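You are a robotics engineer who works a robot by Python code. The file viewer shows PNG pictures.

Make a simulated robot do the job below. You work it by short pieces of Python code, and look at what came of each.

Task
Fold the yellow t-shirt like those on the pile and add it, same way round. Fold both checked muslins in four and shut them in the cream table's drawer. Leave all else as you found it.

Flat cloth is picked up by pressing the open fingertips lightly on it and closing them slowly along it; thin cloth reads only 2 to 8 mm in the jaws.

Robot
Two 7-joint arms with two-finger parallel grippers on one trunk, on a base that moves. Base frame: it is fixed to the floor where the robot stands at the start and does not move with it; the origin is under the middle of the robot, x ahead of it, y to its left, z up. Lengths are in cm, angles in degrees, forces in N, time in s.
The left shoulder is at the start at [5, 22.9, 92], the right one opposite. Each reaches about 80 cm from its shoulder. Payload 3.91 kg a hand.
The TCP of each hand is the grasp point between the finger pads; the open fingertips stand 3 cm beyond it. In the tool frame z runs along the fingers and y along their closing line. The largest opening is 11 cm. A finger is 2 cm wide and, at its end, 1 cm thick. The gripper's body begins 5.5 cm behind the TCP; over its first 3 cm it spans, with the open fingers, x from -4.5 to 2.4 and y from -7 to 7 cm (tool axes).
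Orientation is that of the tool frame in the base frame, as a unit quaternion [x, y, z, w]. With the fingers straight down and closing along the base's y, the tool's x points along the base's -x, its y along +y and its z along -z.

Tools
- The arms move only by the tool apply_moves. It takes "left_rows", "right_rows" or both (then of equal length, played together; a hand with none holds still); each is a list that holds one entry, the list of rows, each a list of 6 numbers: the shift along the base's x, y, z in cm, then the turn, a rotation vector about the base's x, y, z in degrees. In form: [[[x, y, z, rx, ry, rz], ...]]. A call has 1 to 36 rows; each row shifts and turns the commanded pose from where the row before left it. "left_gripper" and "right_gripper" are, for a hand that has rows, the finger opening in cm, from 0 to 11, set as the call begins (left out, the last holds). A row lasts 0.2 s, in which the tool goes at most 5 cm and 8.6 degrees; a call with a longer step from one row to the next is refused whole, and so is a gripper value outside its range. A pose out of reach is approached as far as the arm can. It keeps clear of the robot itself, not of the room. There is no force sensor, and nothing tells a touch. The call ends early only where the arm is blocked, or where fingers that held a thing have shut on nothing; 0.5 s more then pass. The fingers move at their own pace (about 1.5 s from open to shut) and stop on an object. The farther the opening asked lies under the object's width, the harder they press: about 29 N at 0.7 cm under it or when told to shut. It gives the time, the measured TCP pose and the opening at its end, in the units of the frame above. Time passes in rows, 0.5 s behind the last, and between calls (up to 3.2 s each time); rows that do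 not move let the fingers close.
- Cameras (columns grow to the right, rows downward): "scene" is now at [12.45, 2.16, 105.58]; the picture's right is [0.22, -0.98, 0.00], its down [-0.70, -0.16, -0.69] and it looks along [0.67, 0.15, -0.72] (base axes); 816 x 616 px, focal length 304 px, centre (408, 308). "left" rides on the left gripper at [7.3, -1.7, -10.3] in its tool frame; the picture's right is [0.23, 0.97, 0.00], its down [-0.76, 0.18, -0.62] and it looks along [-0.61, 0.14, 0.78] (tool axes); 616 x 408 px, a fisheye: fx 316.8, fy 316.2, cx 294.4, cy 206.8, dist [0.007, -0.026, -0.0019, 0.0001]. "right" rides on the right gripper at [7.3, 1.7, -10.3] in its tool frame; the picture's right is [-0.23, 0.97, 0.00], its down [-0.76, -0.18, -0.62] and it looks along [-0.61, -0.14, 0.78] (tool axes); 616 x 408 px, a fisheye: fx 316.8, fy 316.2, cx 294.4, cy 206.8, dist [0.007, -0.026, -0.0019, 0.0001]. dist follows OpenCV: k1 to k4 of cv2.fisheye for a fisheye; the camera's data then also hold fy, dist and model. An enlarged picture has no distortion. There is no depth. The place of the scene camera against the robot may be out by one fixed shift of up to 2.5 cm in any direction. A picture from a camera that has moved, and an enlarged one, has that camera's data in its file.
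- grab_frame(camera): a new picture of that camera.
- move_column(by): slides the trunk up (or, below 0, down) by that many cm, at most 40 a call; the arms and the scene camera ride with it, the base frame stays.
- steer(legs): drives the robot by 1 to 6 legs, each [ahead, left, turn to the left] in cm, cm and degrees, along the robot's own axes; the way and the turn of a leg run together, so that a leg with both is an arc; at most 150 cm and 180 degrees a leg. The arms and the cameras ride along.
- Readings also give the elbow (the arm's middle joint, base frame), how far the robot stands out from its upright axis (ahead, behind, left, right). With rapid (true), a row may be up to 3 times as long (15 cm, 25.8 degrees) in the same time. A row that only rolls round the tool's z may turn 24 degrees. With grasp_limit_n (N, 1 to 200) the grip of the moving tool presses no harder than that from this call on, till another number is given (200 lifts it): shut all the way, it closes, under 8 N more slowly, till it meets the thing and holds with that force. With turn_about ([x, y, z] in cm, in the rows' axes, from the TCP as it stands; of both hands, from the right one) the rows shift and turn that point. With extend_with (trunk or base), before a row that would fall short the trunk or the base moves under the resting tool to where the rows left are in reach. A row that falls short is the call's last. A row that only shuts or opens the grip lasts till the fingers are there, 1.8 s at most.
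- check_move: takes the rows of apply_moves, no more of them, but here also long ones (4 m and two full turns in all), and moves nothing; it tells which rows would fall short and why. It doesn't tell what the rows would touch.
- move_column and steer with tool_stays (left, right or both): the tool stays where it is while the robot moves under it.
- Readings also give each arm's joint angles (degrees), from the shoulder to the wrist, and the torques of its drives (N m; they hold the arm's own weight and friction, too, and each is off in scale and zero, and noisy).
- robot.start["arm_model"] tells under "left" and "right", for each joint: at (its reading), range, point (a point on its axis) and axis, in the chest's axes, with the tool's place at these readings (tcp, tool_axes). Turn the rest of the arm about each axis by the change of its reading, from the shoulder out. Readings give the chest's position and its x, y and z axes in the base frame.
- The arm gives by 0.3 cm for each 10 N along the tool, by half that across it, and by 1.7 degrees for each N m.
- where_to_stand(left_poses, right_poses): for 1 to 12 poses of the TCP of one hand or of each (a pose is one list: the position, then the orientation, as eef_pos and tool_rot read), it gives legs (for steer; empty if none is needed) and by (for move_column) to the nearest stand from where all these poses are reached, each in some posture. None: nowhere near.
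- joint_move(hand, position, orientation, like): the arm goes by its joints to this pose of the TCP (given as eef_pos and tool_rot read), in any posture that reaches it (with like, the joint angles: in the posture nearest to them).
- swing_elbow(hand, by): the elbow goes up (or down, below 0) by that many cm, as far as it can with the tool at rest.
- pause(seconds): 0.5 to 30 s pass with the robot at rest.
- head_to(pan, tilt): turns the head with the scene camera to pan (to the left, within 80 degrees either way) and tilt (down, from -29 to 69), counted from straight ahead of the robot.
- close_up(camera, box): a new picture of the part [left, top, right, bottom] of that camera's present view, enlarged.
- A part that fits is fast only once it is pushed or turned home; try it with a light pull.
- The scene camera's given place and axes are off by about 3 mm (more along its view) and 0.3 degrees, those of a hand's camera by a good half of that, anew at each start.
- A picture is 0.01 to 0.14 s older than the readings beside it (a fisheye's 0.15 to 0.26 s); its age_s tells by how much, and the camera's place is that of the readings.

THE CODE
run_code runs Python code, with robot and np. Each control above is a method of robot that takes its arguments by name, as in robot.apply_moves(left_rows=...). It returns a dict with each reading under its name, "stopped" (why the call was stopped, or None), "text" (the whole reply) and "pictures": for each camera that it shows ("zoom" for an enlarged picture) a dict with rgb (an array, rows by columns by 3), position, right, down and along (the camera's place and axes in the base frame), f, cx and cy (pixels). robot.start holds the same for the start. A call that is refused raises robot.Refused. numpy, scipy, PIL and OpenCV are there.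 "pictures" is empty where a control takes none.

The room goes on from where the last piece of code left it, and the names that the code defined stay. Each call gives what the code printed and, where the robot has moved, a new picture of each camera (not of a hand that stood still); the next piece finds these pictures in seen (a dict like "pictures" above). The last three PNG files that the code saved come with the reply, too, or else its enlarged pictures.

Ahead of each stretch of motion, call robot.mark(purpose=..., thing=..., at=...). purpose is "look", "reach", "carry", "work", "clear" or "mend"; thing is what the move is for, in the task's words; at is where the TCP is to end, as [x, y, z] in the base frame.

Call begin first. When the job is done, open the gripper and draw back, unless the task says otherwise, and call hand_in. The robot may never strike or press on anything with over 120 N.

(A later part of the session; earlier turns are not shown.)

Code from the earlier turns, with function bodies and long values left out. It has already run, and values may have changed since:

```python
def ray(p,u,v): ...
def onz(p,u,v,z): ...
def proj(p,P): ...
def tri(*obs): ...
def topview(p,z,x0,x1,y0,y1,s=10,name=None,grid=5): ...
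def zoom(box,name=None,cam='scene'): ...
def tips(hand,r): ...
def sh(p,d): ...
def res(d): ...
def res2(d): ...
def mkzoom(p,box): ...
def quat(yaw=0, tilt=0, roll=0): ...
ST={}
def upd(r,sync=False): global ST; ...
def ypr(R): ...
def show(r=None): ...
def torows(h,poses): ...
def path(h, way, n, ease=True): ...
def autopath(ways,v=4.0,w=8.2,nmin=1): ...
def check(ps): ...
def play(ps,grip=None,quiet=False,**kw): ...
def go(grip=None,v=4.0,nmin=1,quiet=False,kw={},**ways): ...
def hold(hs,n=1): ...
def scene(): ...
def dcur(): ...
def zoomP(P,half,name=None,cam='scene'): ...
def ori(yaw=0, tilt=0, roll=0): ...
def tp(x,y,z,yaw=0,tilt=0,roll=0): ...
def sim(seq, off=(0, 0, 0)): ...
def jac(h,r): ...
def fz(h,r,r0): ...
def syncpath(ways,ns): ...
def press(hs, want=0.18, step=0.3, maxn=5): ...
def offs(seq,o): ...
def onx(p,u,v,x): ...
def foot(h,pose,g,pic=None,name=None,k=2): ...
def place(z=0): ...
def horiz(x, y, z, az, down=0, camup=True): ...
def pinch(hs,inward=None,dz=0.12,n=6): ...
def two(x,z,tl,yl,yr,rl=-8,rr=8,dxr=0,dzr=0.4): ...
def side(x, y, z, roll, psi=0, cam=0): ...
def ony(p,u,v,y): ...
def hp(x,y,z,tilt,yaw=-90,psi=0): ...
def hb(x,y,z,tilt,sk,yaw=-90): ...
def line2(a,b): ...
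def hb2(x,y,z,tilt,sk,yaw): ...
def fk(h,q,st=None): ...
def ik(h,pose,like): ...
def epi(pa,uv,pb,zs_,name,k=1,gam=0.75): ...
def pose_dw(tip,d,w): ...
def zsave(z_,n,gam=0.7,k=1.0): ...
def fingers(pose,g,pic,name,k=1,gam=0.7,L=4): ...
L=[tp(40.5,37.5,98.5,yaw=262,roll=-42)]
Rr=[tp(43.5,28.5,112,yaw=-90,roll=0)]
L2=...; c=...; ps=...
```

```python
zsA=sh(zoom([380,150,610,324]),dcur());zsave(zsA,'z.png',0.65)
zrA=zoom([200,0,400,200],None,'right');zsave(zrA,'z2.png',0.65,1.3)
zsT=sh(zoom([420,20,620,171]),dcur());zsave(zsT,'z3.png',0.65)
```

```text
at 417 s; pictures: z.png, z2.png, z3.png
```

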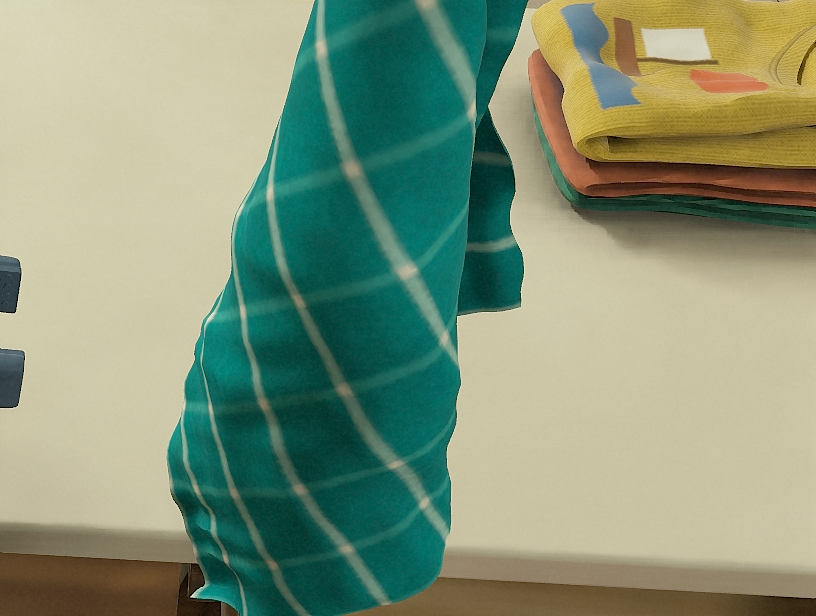

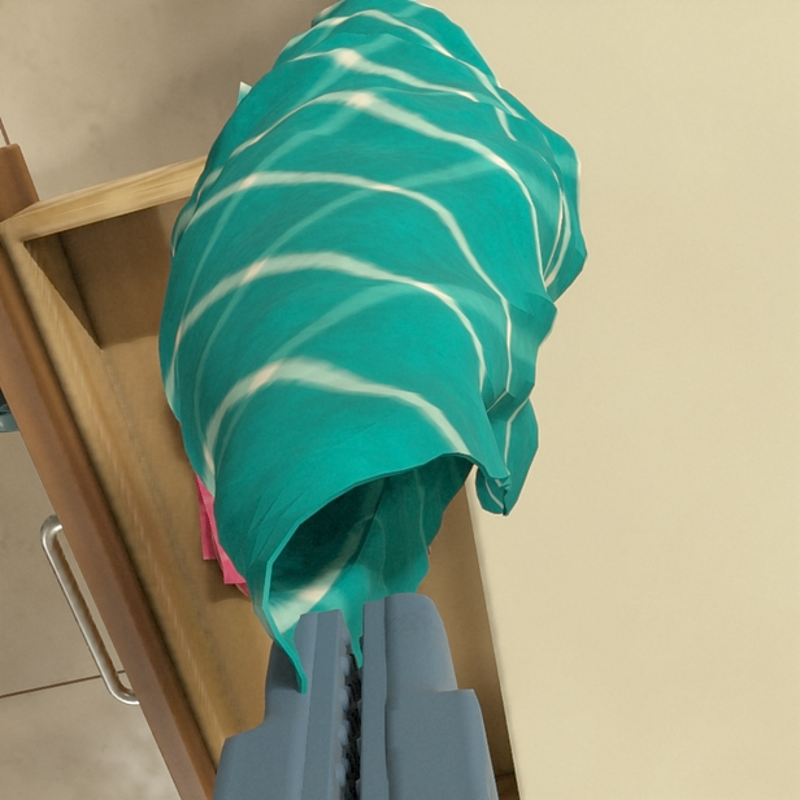

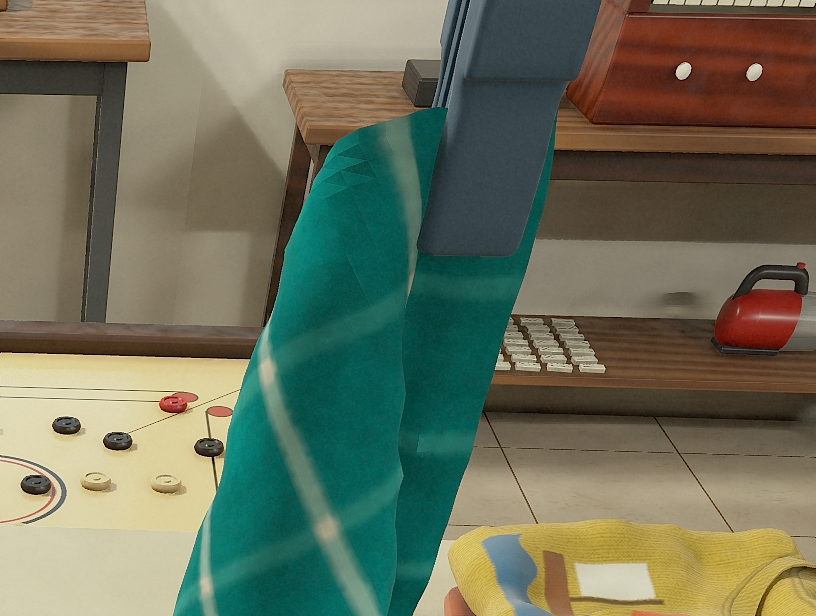

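```python
print([l for l in ST['text'].split('\n') if 'allow' in l])
print('C',tri((zsA,521,306),(zrA,505/1.3,515/1.3)),'st',tri((zsA,514,240),(zrA,490/1.3,500/1.3)),tri((zsA,514,240),(zrA,505/1.3,480/1.3)))
print('hem',tri((zsA,462,315),(zrA,538/1.3,450/1.3)))
for (x,y) in [(43.5,28.5),(40,36),(37,42),(42,42)]:
  for yw in (60,75,90):
    seq=[{'right':tp(43.5+(x-43.5)*a,28.5+(y-28.5)*a,112,yaw=-90+(yw+90)*a),'left':horiz(46,55,94,-95,10,True)} for a in (0.33,0.66,1)]
    print(x,y,yw,sim(seq)[:110])
```

```text
["left joints allow a turn about the tool's z of: [120.0, -310.0]"]
C (array([46.41, 22.43, 92.69]), [0.28, 0.28]) st (array([45.92, 24.05, 95.98]), [0.01, 0.01]) (array([46.43, 24.11, 95.55]), [0.25, 0.25])
hem (array([47.87, 23.91, 91.  ]), [0.48, 0.48])
43.5 28.5 60 right hand would fall short: row 3 (row 3: joint 6, 7 at its end (1 is at the shoulder); short by 0.2 cm and 3
43.5 28.5 75 right hand would fall short: row 3 (row 3: joint 6, 7 at its end (1 is at the shoulder); short by 0.2 cm and 1
43.5 28.5 90 right hand would fall short: row 3 (row 3: joint 6, 7 at its end (1 is at the shoulder); short by 0.1 cm and 3
40 36 60 every row is in reach
40 36 75 right hand would fall short: row 3 (row 3: joint 6, 7 at its end (1 is at the shoulder); short by 0.4 cm and 8
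40 36 90 right hand would fall short: row 3 (row 3: joint 6, 7 at its end (1 is at the shoulder); short by 1.0 cm and 2
37 42 60 every row is in reach
37 42 75 every row is in reach
37 42 90 right hand would fall short: row 3 (row 3: joint 6, 7 at its end (1 is at the shoulder); short by 1.3 cm and 1
42 42 60 every row is in reach
42 42 75 right hand would fall short: row 3 (row 3: joint 6, 7 at its end (1 is at the shoulder); short by 1.0 cm and 1
42 42 90 right hand would fall short: row 3 (row 3: joint 6, 7 at its end (1 is at the shoulder); short by 2.0 cm and 2
at 417 s; pictures: scene
```

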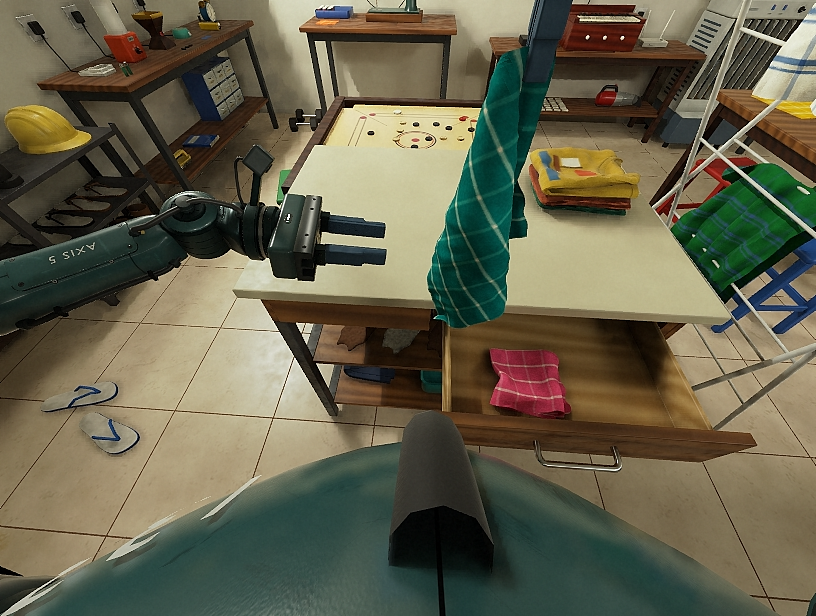

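```python
robot.mark(purpose='mend',thing='teal checked muslin',at=[44,58.5,93])
n=24
s=np.arange(1,n+1)/n;sy=0.72*s+0.28*(0.5-0.5*np.cos(np.pi*s));sp=0.5-0.5*np.cos(np.pi*s)
Rr=[tp(43.5-6.5*b,28.5+13*b,112-b,yaw=-90+164*a) for a,b in zip(sy,sp)]
L=path('left',[horiz(43,52,94,-100,10,True),horiz(42,55.5,93.3,-122,10,True)],14);L=L+[L[-1]]*(n-14)
ps={'left':L,'right':Rr};c=check(ps);print(c,np.linalg.norm(np.array(torows('right',Rr))[:,3:],axis=1).max())
if 'every' in c:
    r=play(ps)
```

```text
every row is in reach 7.916881373372386
t 422.2 stopped None base [-1.86, 35.94, 0.1] chest [-1.8, 36.47, 107.07] out [60.0, 30.0, 51.0, 30.0]
left [43.55 58.05 93.84] err [-0.02  0.04  0.02] rot err [ 0.13 -0.03 -0.03] gap 4.18 elbow [24.1, 80.49, 98.2] 
   q [65.0, 46.0, -64.5, 66.1, -29.1, 105.4, -93.6] tq [14.04, 2.56, 5.97, 1.78, 1.03, 0.07, 0.06]
right [ 36.98  41.49 114.06] err [-0.02 -0.01  0.06] rot err [ 0.05 -0.25  0.15] gap 0.17 elbow [31.12, 14.7, 120.71] 
   q [115.0, 1.6, -72.2, 74.9, -69.1, 112.8, -172.6] tq [12.31, 2.15, 3.75, -0.63, -0.26, -0.12, 0.06]
at 423 s; pictures: scene, right, left
```

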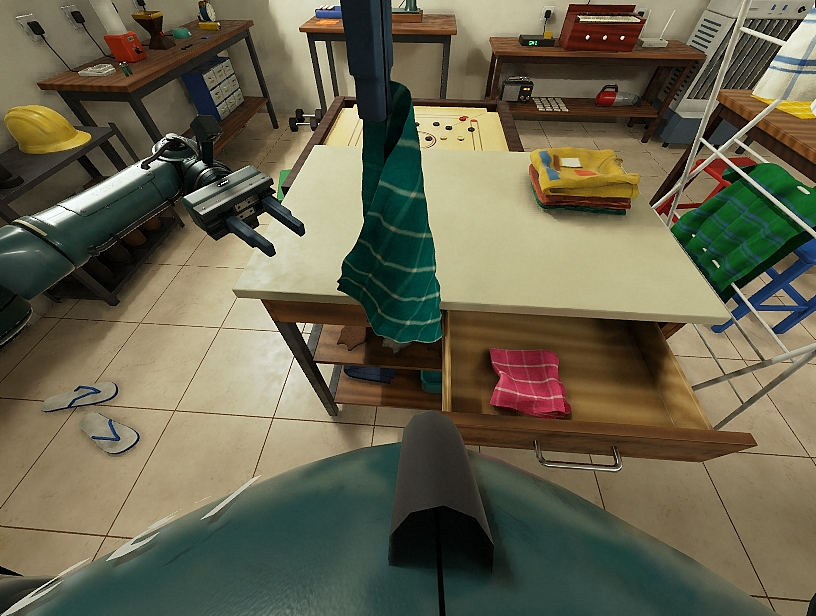

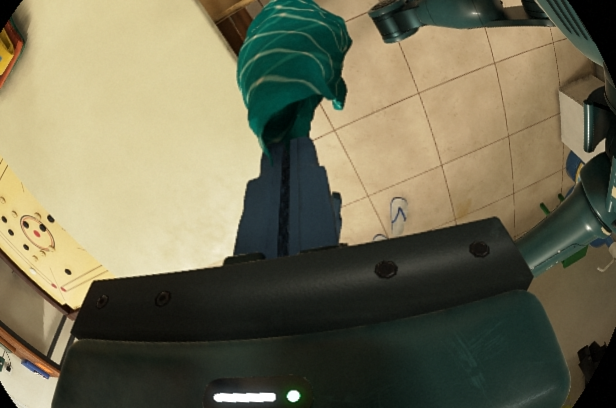

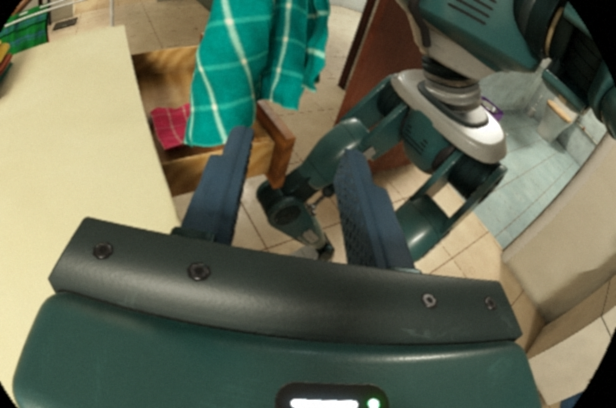

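```python
def cpos():
    p=scene();a=p['rgb'][230:330,300:400].astype(int);m=(a[...,1]>a[...,0]+25)&(a[...,0]<90)
    ys,xs=np.nonzero(m);i=xs.argmin();return xs[i]+300,ys[i]+230
out=[cpos()]
for i in range(4):
    r=upd(robot.pause(seconds=0.5));out.append(cpos())
print(out,ST['clock'])
zsA=sh(zoom([290,200,470,336]),dcur());zsave(zsA,'z.png',0.65)
zlA=zoom([200,0,380,180],None,'left');zsave(zlA,'z2.png',0.65,1.3)
zrA=zoom([270,30,400,160],None,'right');zsave(zrA,'z3.png',0.6)
```

```text
[(np.int64(347), np.int64(249)), (np.int64(341), np.int64(278)), (np.int64(344), np.int64(272)), (np.int64(343), np.int64(278)), (np.int64(345), np.int64(254))] 427.1
at 428 s; pictures: scene, z.png, z2.png, z3.png
```

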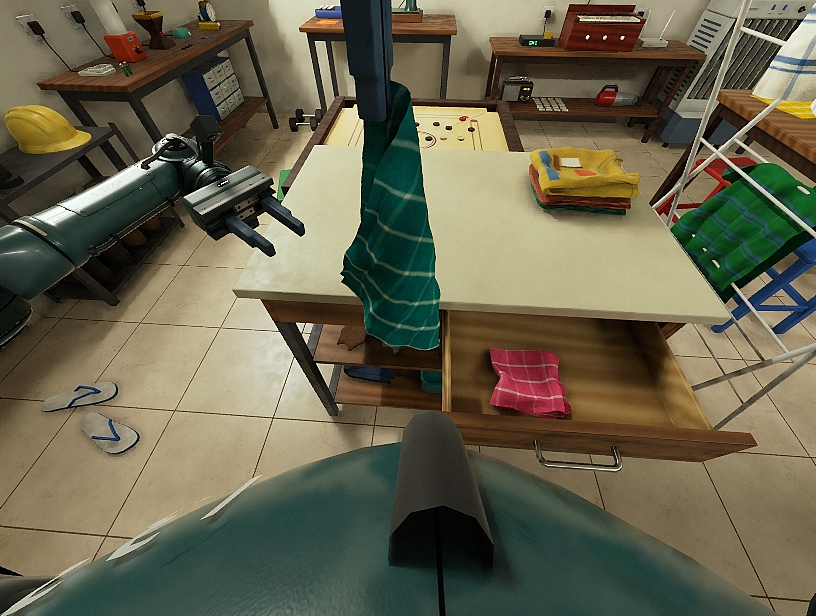

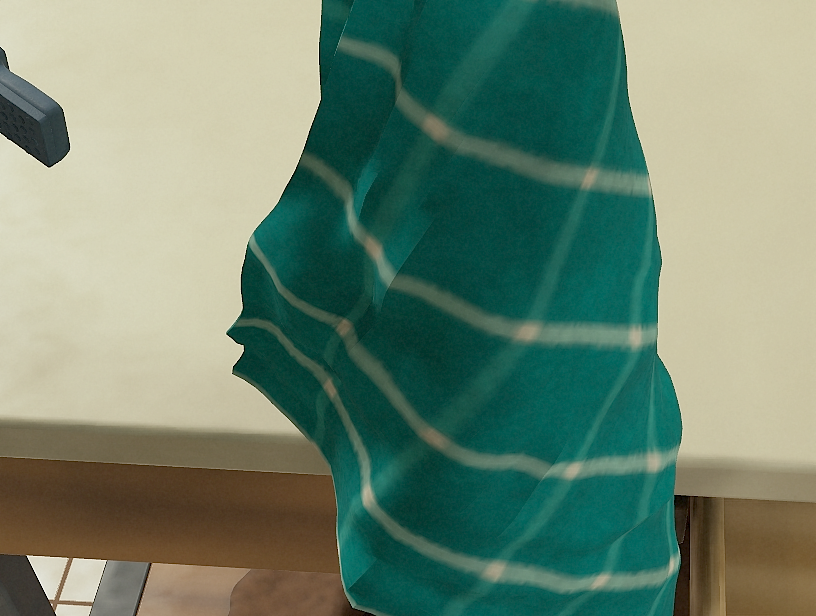

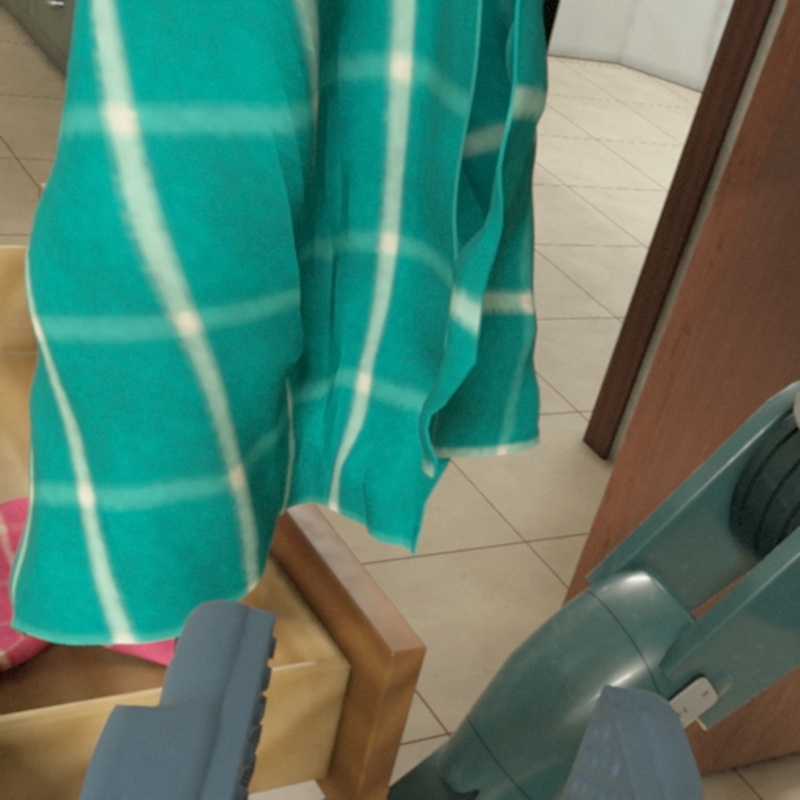

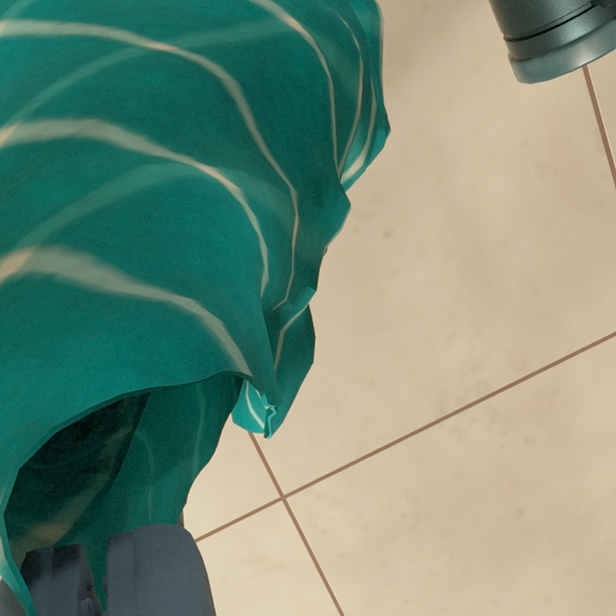

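```python
k=1.3
for nm,a,b in [('C',(233,373),(430,473)),('notch',(227,333),(422,420)),('st end',(240,324),(455,295)),('st end b',(240,324),(478,325)),('hem f1',(320,440),(503,450)),('c11',(331,388),(525,302)),('st2 end',(250,238),(515,100))]:
    X,e=tri((zsA,*a),(zlA,b[0]/k,b[1]/k));print(nm,X.round(2),e)
print('C r',tri((zrA,268,437),(zlA,430/k,473/k)),tri((zrA,268,437),(zsA,233,373)))
for z_ in (87,88,89,90): print('A',onz(zlA,413/k,552/k,z_).round(1))
```

```text
C [36.62 47.35 91.58] [0.05, 0.05]
notch [37.1  47.39 92.73] [0.01, 0.01]
st end [36.02 46.35 94.45] [0.21, 0.21]
st end b [35.88 46.6  94.24] [0.13, 0.13]
hem f1 [33.99 45.1  91.18] [0.84, 0.84]
c11 [33.57 44.22 93.95] [0.64, 0.64]
st2 end [35.52 45.65 97.64] [0.07, 0.07]
C r (array([36.68, 48.15, 91.98]), [0.39, 0.39]) (array([36.28, 47.67, 92.25]), [0.56, 0.56])
A [33.8 43.8 87. ]
A [34.8 45.1 88. ]
A [35.8 46.5 89. ]
A [36.8 47.8 90. ]
at 428 s; pictures: none, as the robot has not moved
```

```python
pc=horiz(34.85,45.2,92.55,-130,8,True);d_=pc[1].as_matrix()[:,2]
pre=(pc[0]-4.6*d_,pc[1])
ps=autopath({'left':[pre]},v=2.0);c=check({'left':ps['left']+[pc]});print(len(ps['left']),c)
robot.mark(purpose='reach',thing='teal checked muslin',at=[36.8,47.5,93])
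if 'every' in c:
    r=play(ps,grip={'left':3.5})
    zsB=zoomP((36,46.5,93),50,None);zlB=zoom([200,10,400,210],None,'left')
    fingers(pc,3.5,zsB,'f.png',gam=0.65);fingers(pc,3.5,zlB,'f2.png',gam=0.65)
```

```text
5 every row is in reach
t 429.4 stopped None base [-1.86, 35.94, 0.1] chest [-1.79, 36.48, 107.01] out [59.0, 30.0, 50.0, 30.0]
left [39.63 51.03 93.65] err [-0.06  0.06  0.04] rot err [-0.14  0.15  0.05] gap 3.47 elbow [24.9, 79.1, 96.99] 
   q [63.5, 42.7, -67.0, 77.3, -27.5, 99.3, -91.5] tq [13.32, 2.44, 6.12, 2.07, 1.01, -0.01, 0.05]
right [ 36.99  41.5  114.04] err [-0.01  0.    0.04] rot err [ 0.05 -0.25  0.15] gap 0.17 elbow [31.12, 14.7, 120.71] 
   q [115.1, 1.6, -72.2, 74.8, -69.1, 112.8, -172.5] tq [12.37, 2.55, 3.79, -0.38, -0.18, -0.23, 0.02]
at 430 s; pictures: scene, left, f.png, f2.png
```

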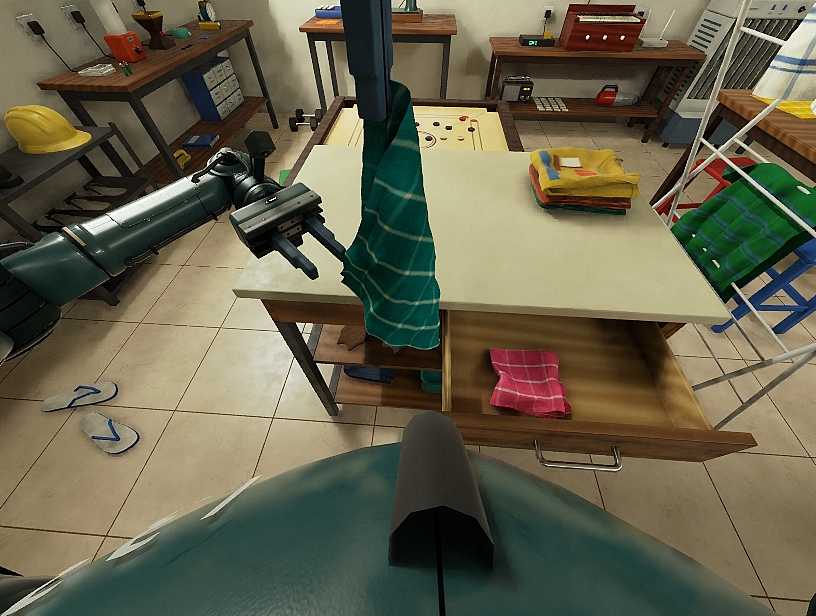

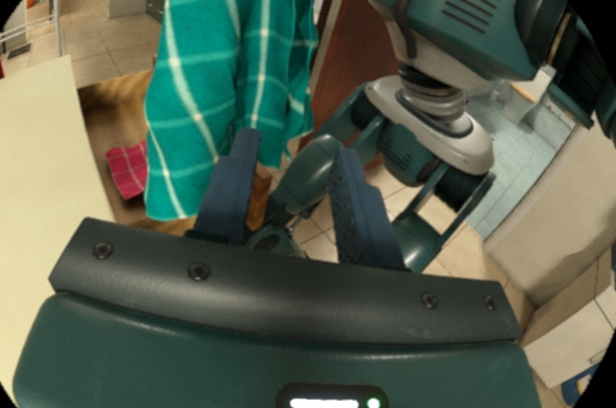

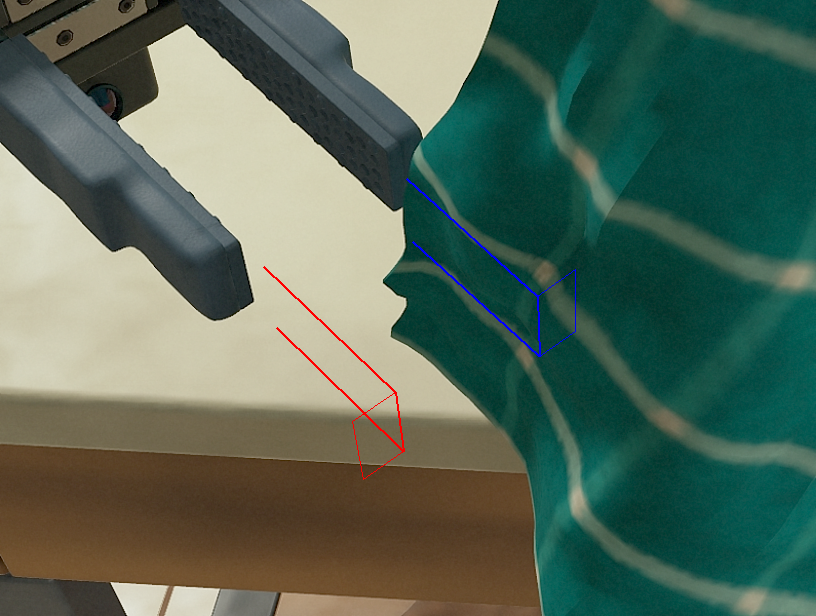

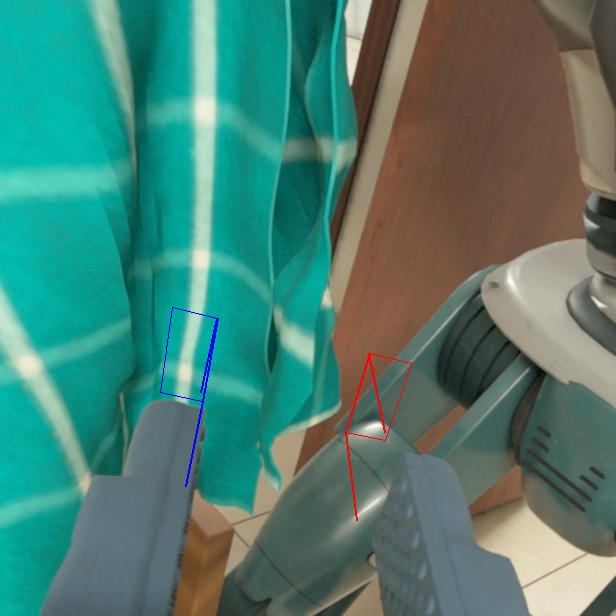

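```python
M=pc[1].as_matrix();tip=pc[0]+3*M[:,2]
for nm,a,b in [('x1',(388,243),(201,259)),('x0',(400,68),(205,111)),('x2',(363,385),(184,375)),('A',(413,552),(252,512)),('Ahem',(470,112),(283,152)),('C',(430,473),(276,488))]:
    X,e=tri((zlA,a[0]/k,a[1]/k),(zlB,*b));print(nm,X.round(2),e,'tool',(M.T@(X-tip)).round(2))
for nm,a,b in [('C',(391,335),(276,488)),('notch',(384,281),(260,445)),('f1',(500,420),(322,420))]:
    X,e=tri((zsB,*a),(zlB,*b));print(nm,X.round(2),e,'tool',(M.T@(X-tip)).round(2))
```

```text
x1 [34.74 41.32 93.47] [0.01, 0.01] tool [ 1.34 -2.41  2.88]
x0 [35.24 41.35 96.76] [0.01, 0.01] tool [ 4.54 -2.77  2.09]
x2 [34.65 41.25 90.16] [0.02, 0.02] tool [-1.93 -2.39  3.46]
A [34.24 44.53 87.6 ] [0.12, 0.12] tool [-4.78  0.04  1.59]
Ahem [34.94 43.67 96.82] [0.03, 0.03] tool [ 4.38 -1.05  0.51]
C [36.74 47.61 91.71] [0.02, 0.02] tool [-1.25  0.1  -2.91]
C [36.59 47.39 91.56] [0.08, 0.08] tool [-1.37  0.07 -2.64]
notch [37.12 47.32 92.71] [0.06, 0.06] tool [-0.27 -0.38 -3.08]
f1 [34.06 45.17 91.59] [0.65, 0.65] tool [-0.88  0.59  0.66]
at 430 s; pictures: none, as the robot has not moved
```

```python
pc2=(pc[0]-0.3*d_,pc[1])
ps=syncpath({'left':[pc2]},[4]);r=play(ps)
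zsB=zoomP((36,46.5,93),50,None);zlB=zoom([200,30,400,230],None,'left');zsave(zsB,'z.png',0.65);zsave(zlB,'z2.png',0.65)
```

```text
t 430.8 stopped None base [-1.86, 35.94, 0.1] chest [-1.79, 36.47, 107.01] out [56.0, 30.0, 50.0, 30.0]
left [36.89 47.75 93.05] err [-0.06  0.05  0.04] rot err [-0.14  0.15  0.05] gap 3.47 elbow [24.3, 79.28, 96.1] 
   q [60.9, 43.2, -67.1, 86.0, -28.6, 91.7, -89.7] tq [12.8, 1.67, 6.39, 2.25, 1.01, -0.05, 0.0]
right [ 36.99  41.49 114.05] err [-0.01 -0.01  0.05] rot err [ 0.05 -0.25  0.15] gap 0.17 elbow [31.12, 14.7, 120.71] 
   q [115.1, 1.6, -72.2, 74.8, -69.1, 112.8, -172.5] tq [12.56, 2.33, 3.9, -0.38, -0.08, -0.21, 0.05]
at 431 s; pictures: scene, left, z.png, z2.png
```

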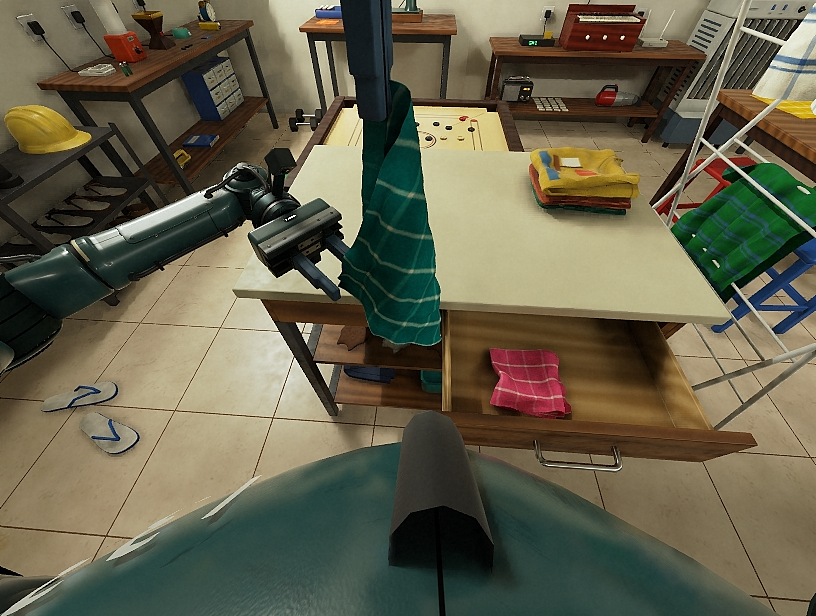

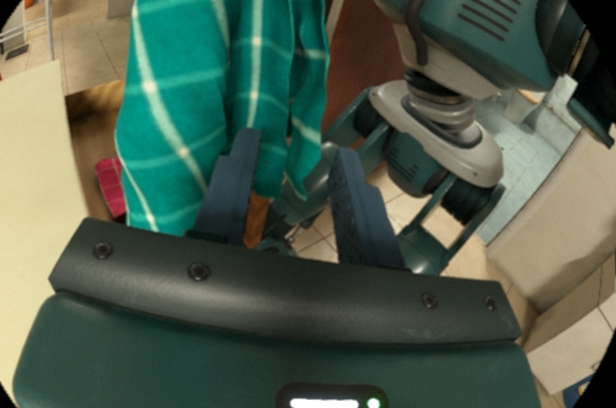

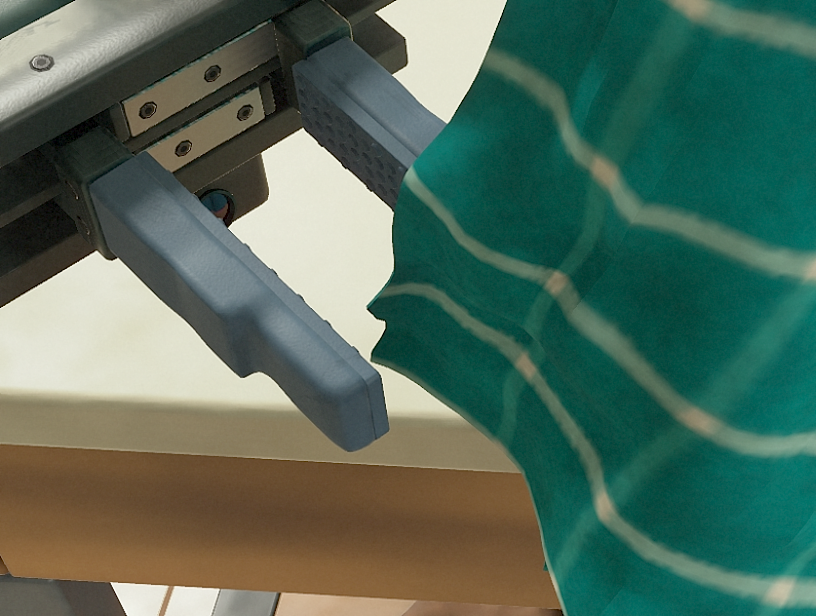

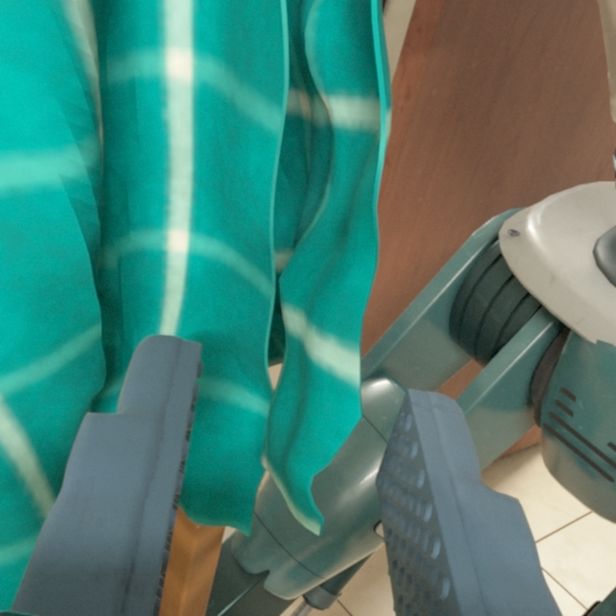

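```python
r=play(hold(['left'],1),grip={'left':0},grasp_limit_n=20)
zsB=zoomP((36,46.5,93),50,None);zlB=zoom([200,30,400,230],None,'left');zsave(zsB,'z.png',0.65);zsave(zlB,'z2.png',0.65)
```

```text
t 433.1 stopped None base [-1.86, 35.94, 0.1] chest [-1.79, 36.48, 107.01] out [56.0, 30.0, 50.0, 30.0]
left [36.92 47.82 93.06] err [-0.03  0.12  0.05] rot err [-0.14  0.15  0.05] gap 0.17 elbow [24.3, 79.28, 96.1] 
   q [60.9, 43.3, -67.1, 86.0, -28.6, 91.8, -89.8] tq [12.89, 2.48, 6.47, 2.3, 1.02, 0.0, 0.05]
right [ 36.99  41.5  114.05] err [-0.01  0.    0.05] rot err [ 0.05 -0.25  0.15] gap 0.17 elbow [31.12, 14.7, 120.71] 
   q [115.1, 1.6, -72.2, 74.8, -69.1, 112.8, -172.5] tq [12.36, 2.01, 4.22, -0.43, -0.15, -0.21, 0.05]
at 433 s; pictures: scene, left, z.png, z2.png
```

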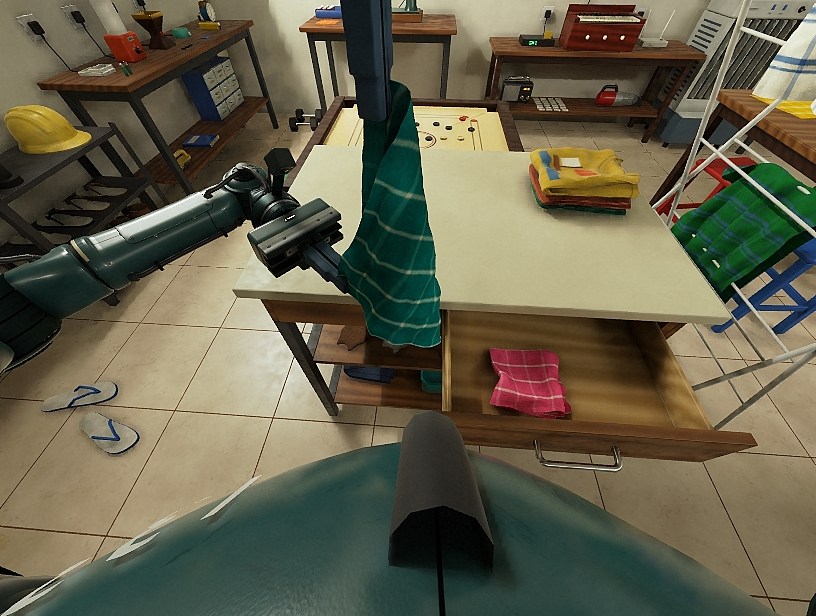

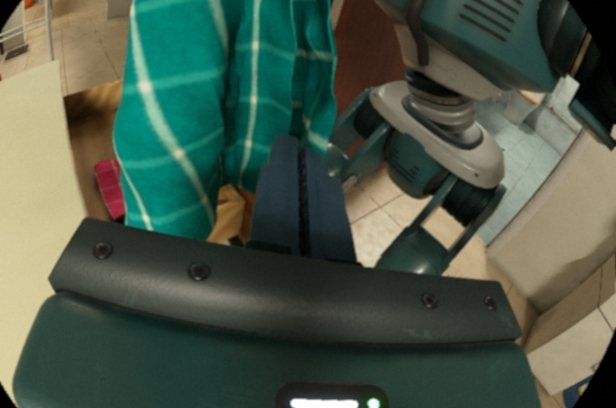

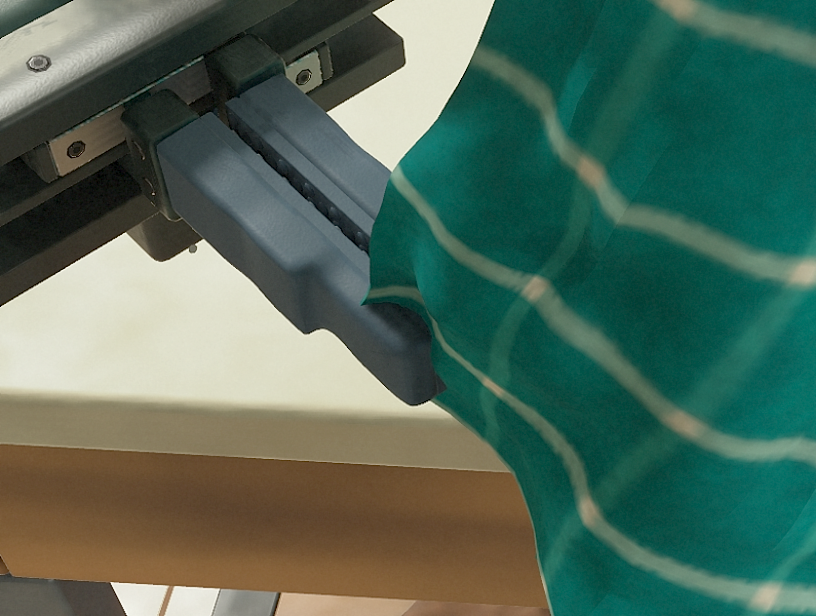

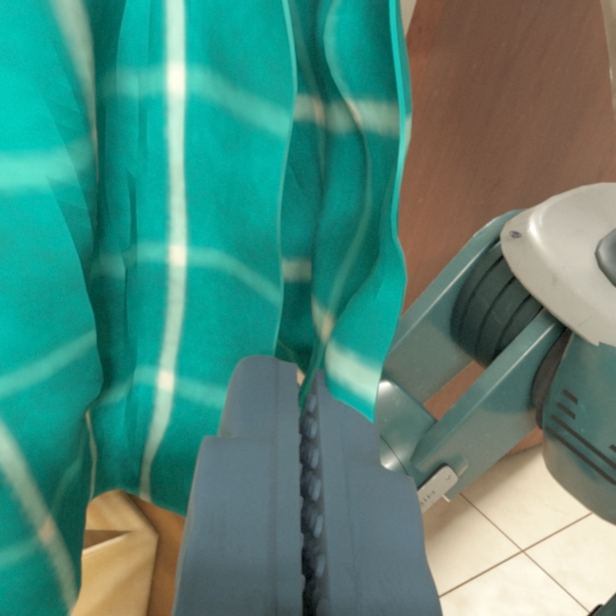

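```python
robot.mark(purpose='work',thing='teal checked muslin',at=[46,36,109])
L=[horiz(38.5,46.5,95,-105,25,True),tp(43,47,100.5,yaw=88,roll=-38),tp(46,47,106,yaw=90,roll=-10)]
Rr=[tp(39.3,37.5,109.8,yaw=10,roll=3),tp(43,30.5,108,yaw=-48,roll=7),tp(46,25.2,106.3,yaw=-90,roll=10)]
ps=syncpath({'left':L,'right':Rr},[8,8,7]);c=check(ps);print(c)
print([round(float(np.linalg.norm((a[0]+3*a[1].as_matrix()[:,2])-(b[0]+3*b[1].as_matrix()[:,2]))),1) for a,b in zip(ps['left'],ps['right'])],max(np.linalg.norm(np.array(torows(h,ps[h]))[:,3:],axis=1).max() for h in ps))
if 'every' in c:
    r=play(ps)
    zs=zoomP((46,36,95),150,None);zsave(zs,'z.png')
```

```text
every row is in reach
[18.8, 18.6, 18.4, 18.2, 18.0, 17.8, 17.6, 17.3, 17.2, 17.1, 17.0, 17.1, 17.2, 17.4, 17.7, 18.1, 18.6, 19.1, 19.5, 20.1, 20.6, 21.2, 21.8] 8.007851731585081
t 438.2 stopped None base [-1.86, 35.94, 0.1] chest [-1.8, 36.45, 107.09] out [53.0, 30.0, 43.0, 44.0]
left [ 45.92  47.56 108.98] err [-0.08  0.04  0.03] rot err [ 0.18 -0.1  -0.24] gap 0.17 elbow [29.08, 73.31, 116.89] 
   q [110.0, 30.2, -81.4, 83.4, -68.6, 101.6, -31.5] tq [13.83, 0.07, 6.11, -0.83, 0.0, -0.26, 0.08]
right [ 46.05  24.63 109.29] err [ 0.05 -0.05  0.04] rot err [ 0.14  0.09 -0.07] gap 0.17 elbow [25.99, -0.59, 122.78] 
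   q [125.7, 30.8, -104.8, 83.3, -54.0, 90.1, -38.6] tq [12.48, -0.83, 4.7, -1.41, 0.05, -0.24, 0.05]
at 440 s; pictures: scene, right, left, z.png
```

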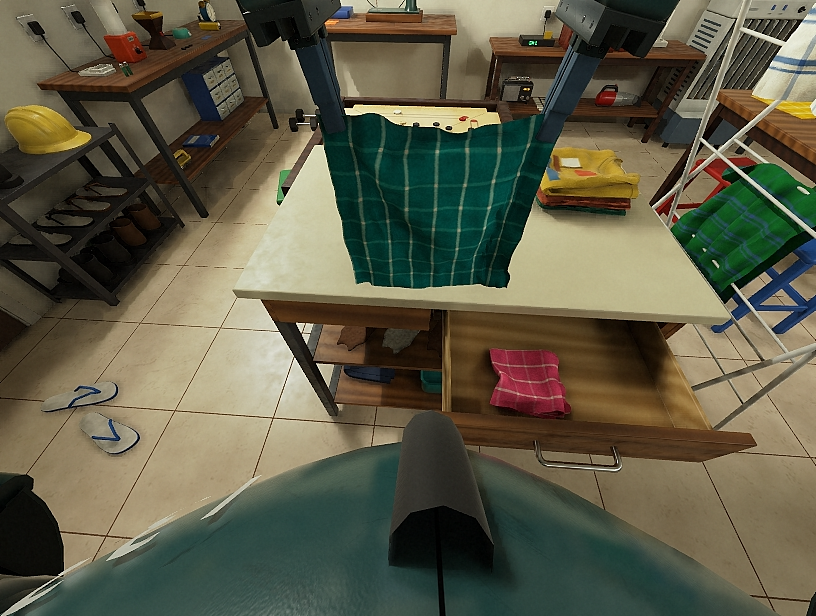

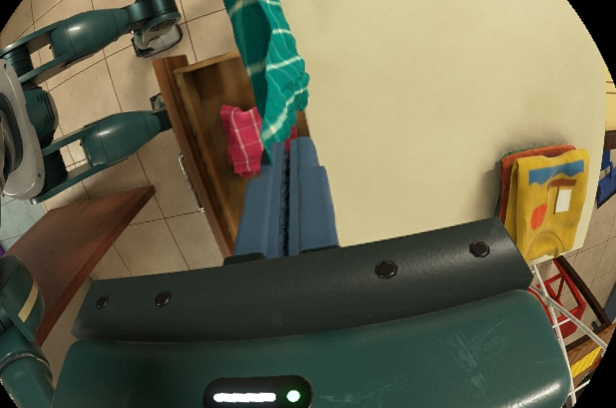

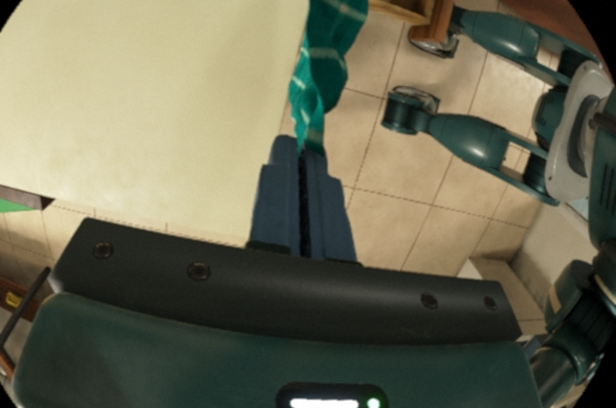

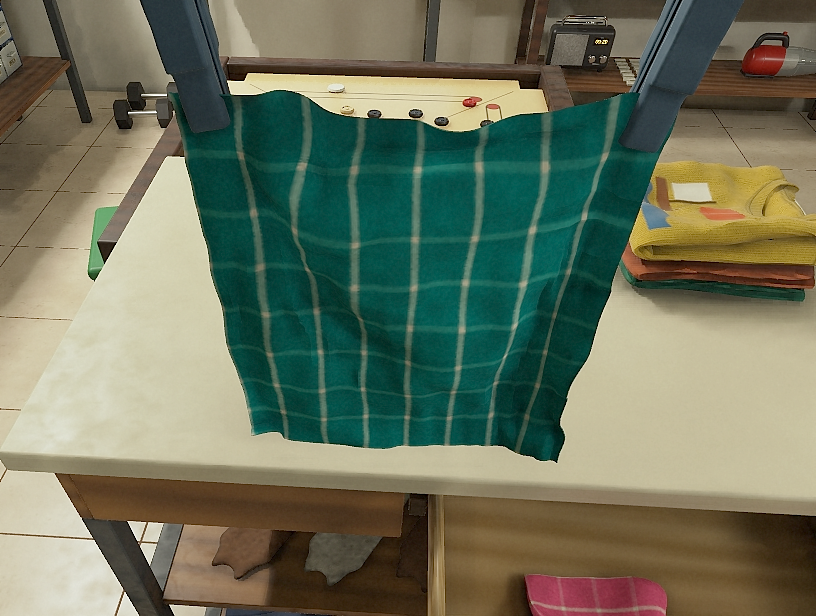

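```python
robot.mark(purpose='carry',thing='teal checked muslin',at=[46,63,109])
r=upd(robot.steer(legs=[[0,27,0]]),True);print(r['stopped'],r['robot x, y, heading'])
if not r['stopped']:
    r=upd(robot.steer(legs=[[17,0,0]],tool_stays='both'),True)
show()
p=scene()
topview(p,77.6,40,100,40,95,s=12,name='t.png',grid=5);
```

```text
None [-1.78, 63.6, -0.0]
t 447.8 stopped None base [14.94, 63.25, 0.4] chest [15.06, 63.48, 107.13] out [36.0, 30.0, 49.0, 50.0]
left [ 45.77  74.5  109.04] err [0. 0. 0.] rot err [0. 0. 0.] gap 0.17 elbow [41.8, 105.9, 117.8] 
   q [115.0, 42.4, -74.3, 119.8, -55.6, 97.2, -4.9] tq [10.2, -0.55, 5.08, -2.78, -0.08, -0.2, 0.04]
right [ 45.83  51.56 109.31] err [0. 0. 0.] rot err [0. 0. 0.] gap 0.17 elbow [36.1, 20.08, 124.19] 
   q [137.7, 44.9, -99.9, 119.8, -46.3, 85.2, -16.2] tq [8.9, -1.97, 3.58, -1.98, -0.08, -0.43, 0.13]
at 448 s; pictures: scene, right, left, t.png
```

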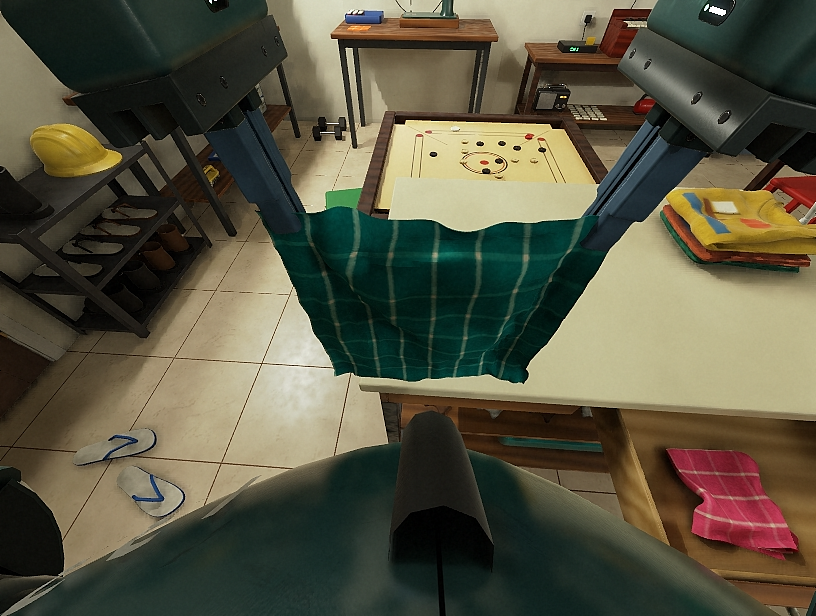

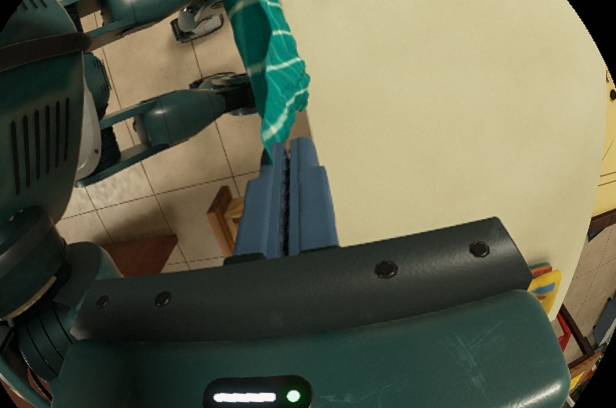

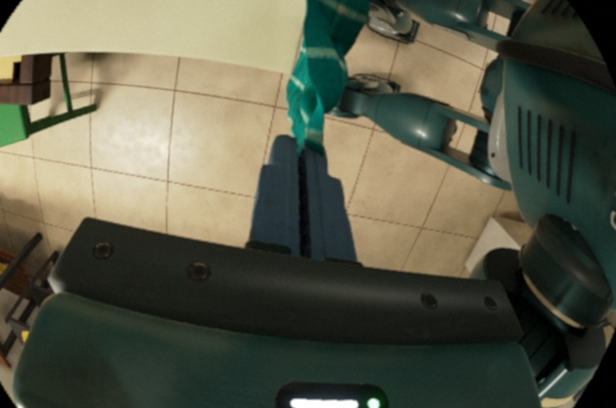

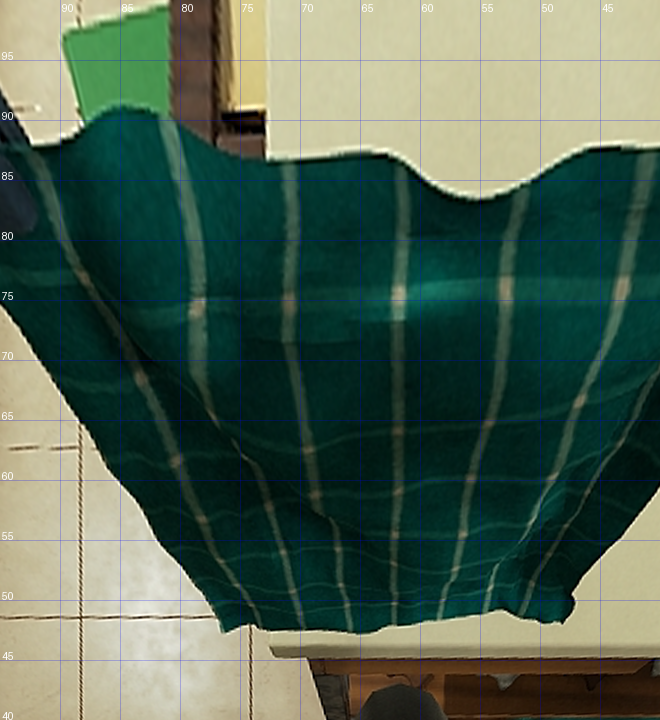

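```python
def two(x,z,tl,yl,yr,rl=-8,rr=8,dxr=0,dzr=0.4):
    return {'left':tp(x,yl,z,yaw=90,tilt=tl,roll=rl),'right':tp(x+dxr,yr,z+dzr,yaw=-90,tilt=tl,roll=rr)}
yl,yr=75.0,52.3
seq=[two(x,z,t,yl,yr) for x,z,t in [(43,103,0),(42.6,93.5,-5),(50,86.3,-10),(62,82.5,-10),(73,81.2,-8)]]
ps=autopath({h:[s[h] for s in seq] for h in('left','right')},v=2.8)
c=check(ps);print(len(ps['left']),c)
robot.mark(purpose='work',thing='teal checked muslin',at=[73.4,63.6,84.3])
if 'every' in c:
    r=play(ps)
    z=zoomP((60,63,78),110,'z.png')
    topview(z,77.75,42,80,44,82,s=20,name='t.png',grid=2);
```

```text
25 every row is in reach
t 453.6 stopped None base [14.94, 63.25, 0.4] chest [15.07, 63.46, 107.07] out [66.0, 30.0, 36.0, 36.0]
left [73.47 75.4  84.17] err [ 0.05 -0.01  0.03] rot err [-0.23  0.03 -0.32] gap 0.17 elbow [50.32, 93.3, 105.01] 
   q [86.2, 16.5, -91.4, 50.8, -80.0, 87.9, -57.2] tq [17.92, 0.67, 5.16, 0.55, 0.16, -0.02, 0.11]
right [73.44 51.87 84.55] err [ 0.02 -0.02  0.01] rot err [-0.03 -0.03  0.01] gap 0.17 elbow [50.5, 34.6, 109.2] 
   q [95.5, 14.4, -112.7, 51.0, -60.9, 79.7, -59.4] tq [17.12, -0.13, 3.3, -0.72, 0.06, -0.15, 0.04]
at 454 s; pictures: scene, right, left, z.png, t.png
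```

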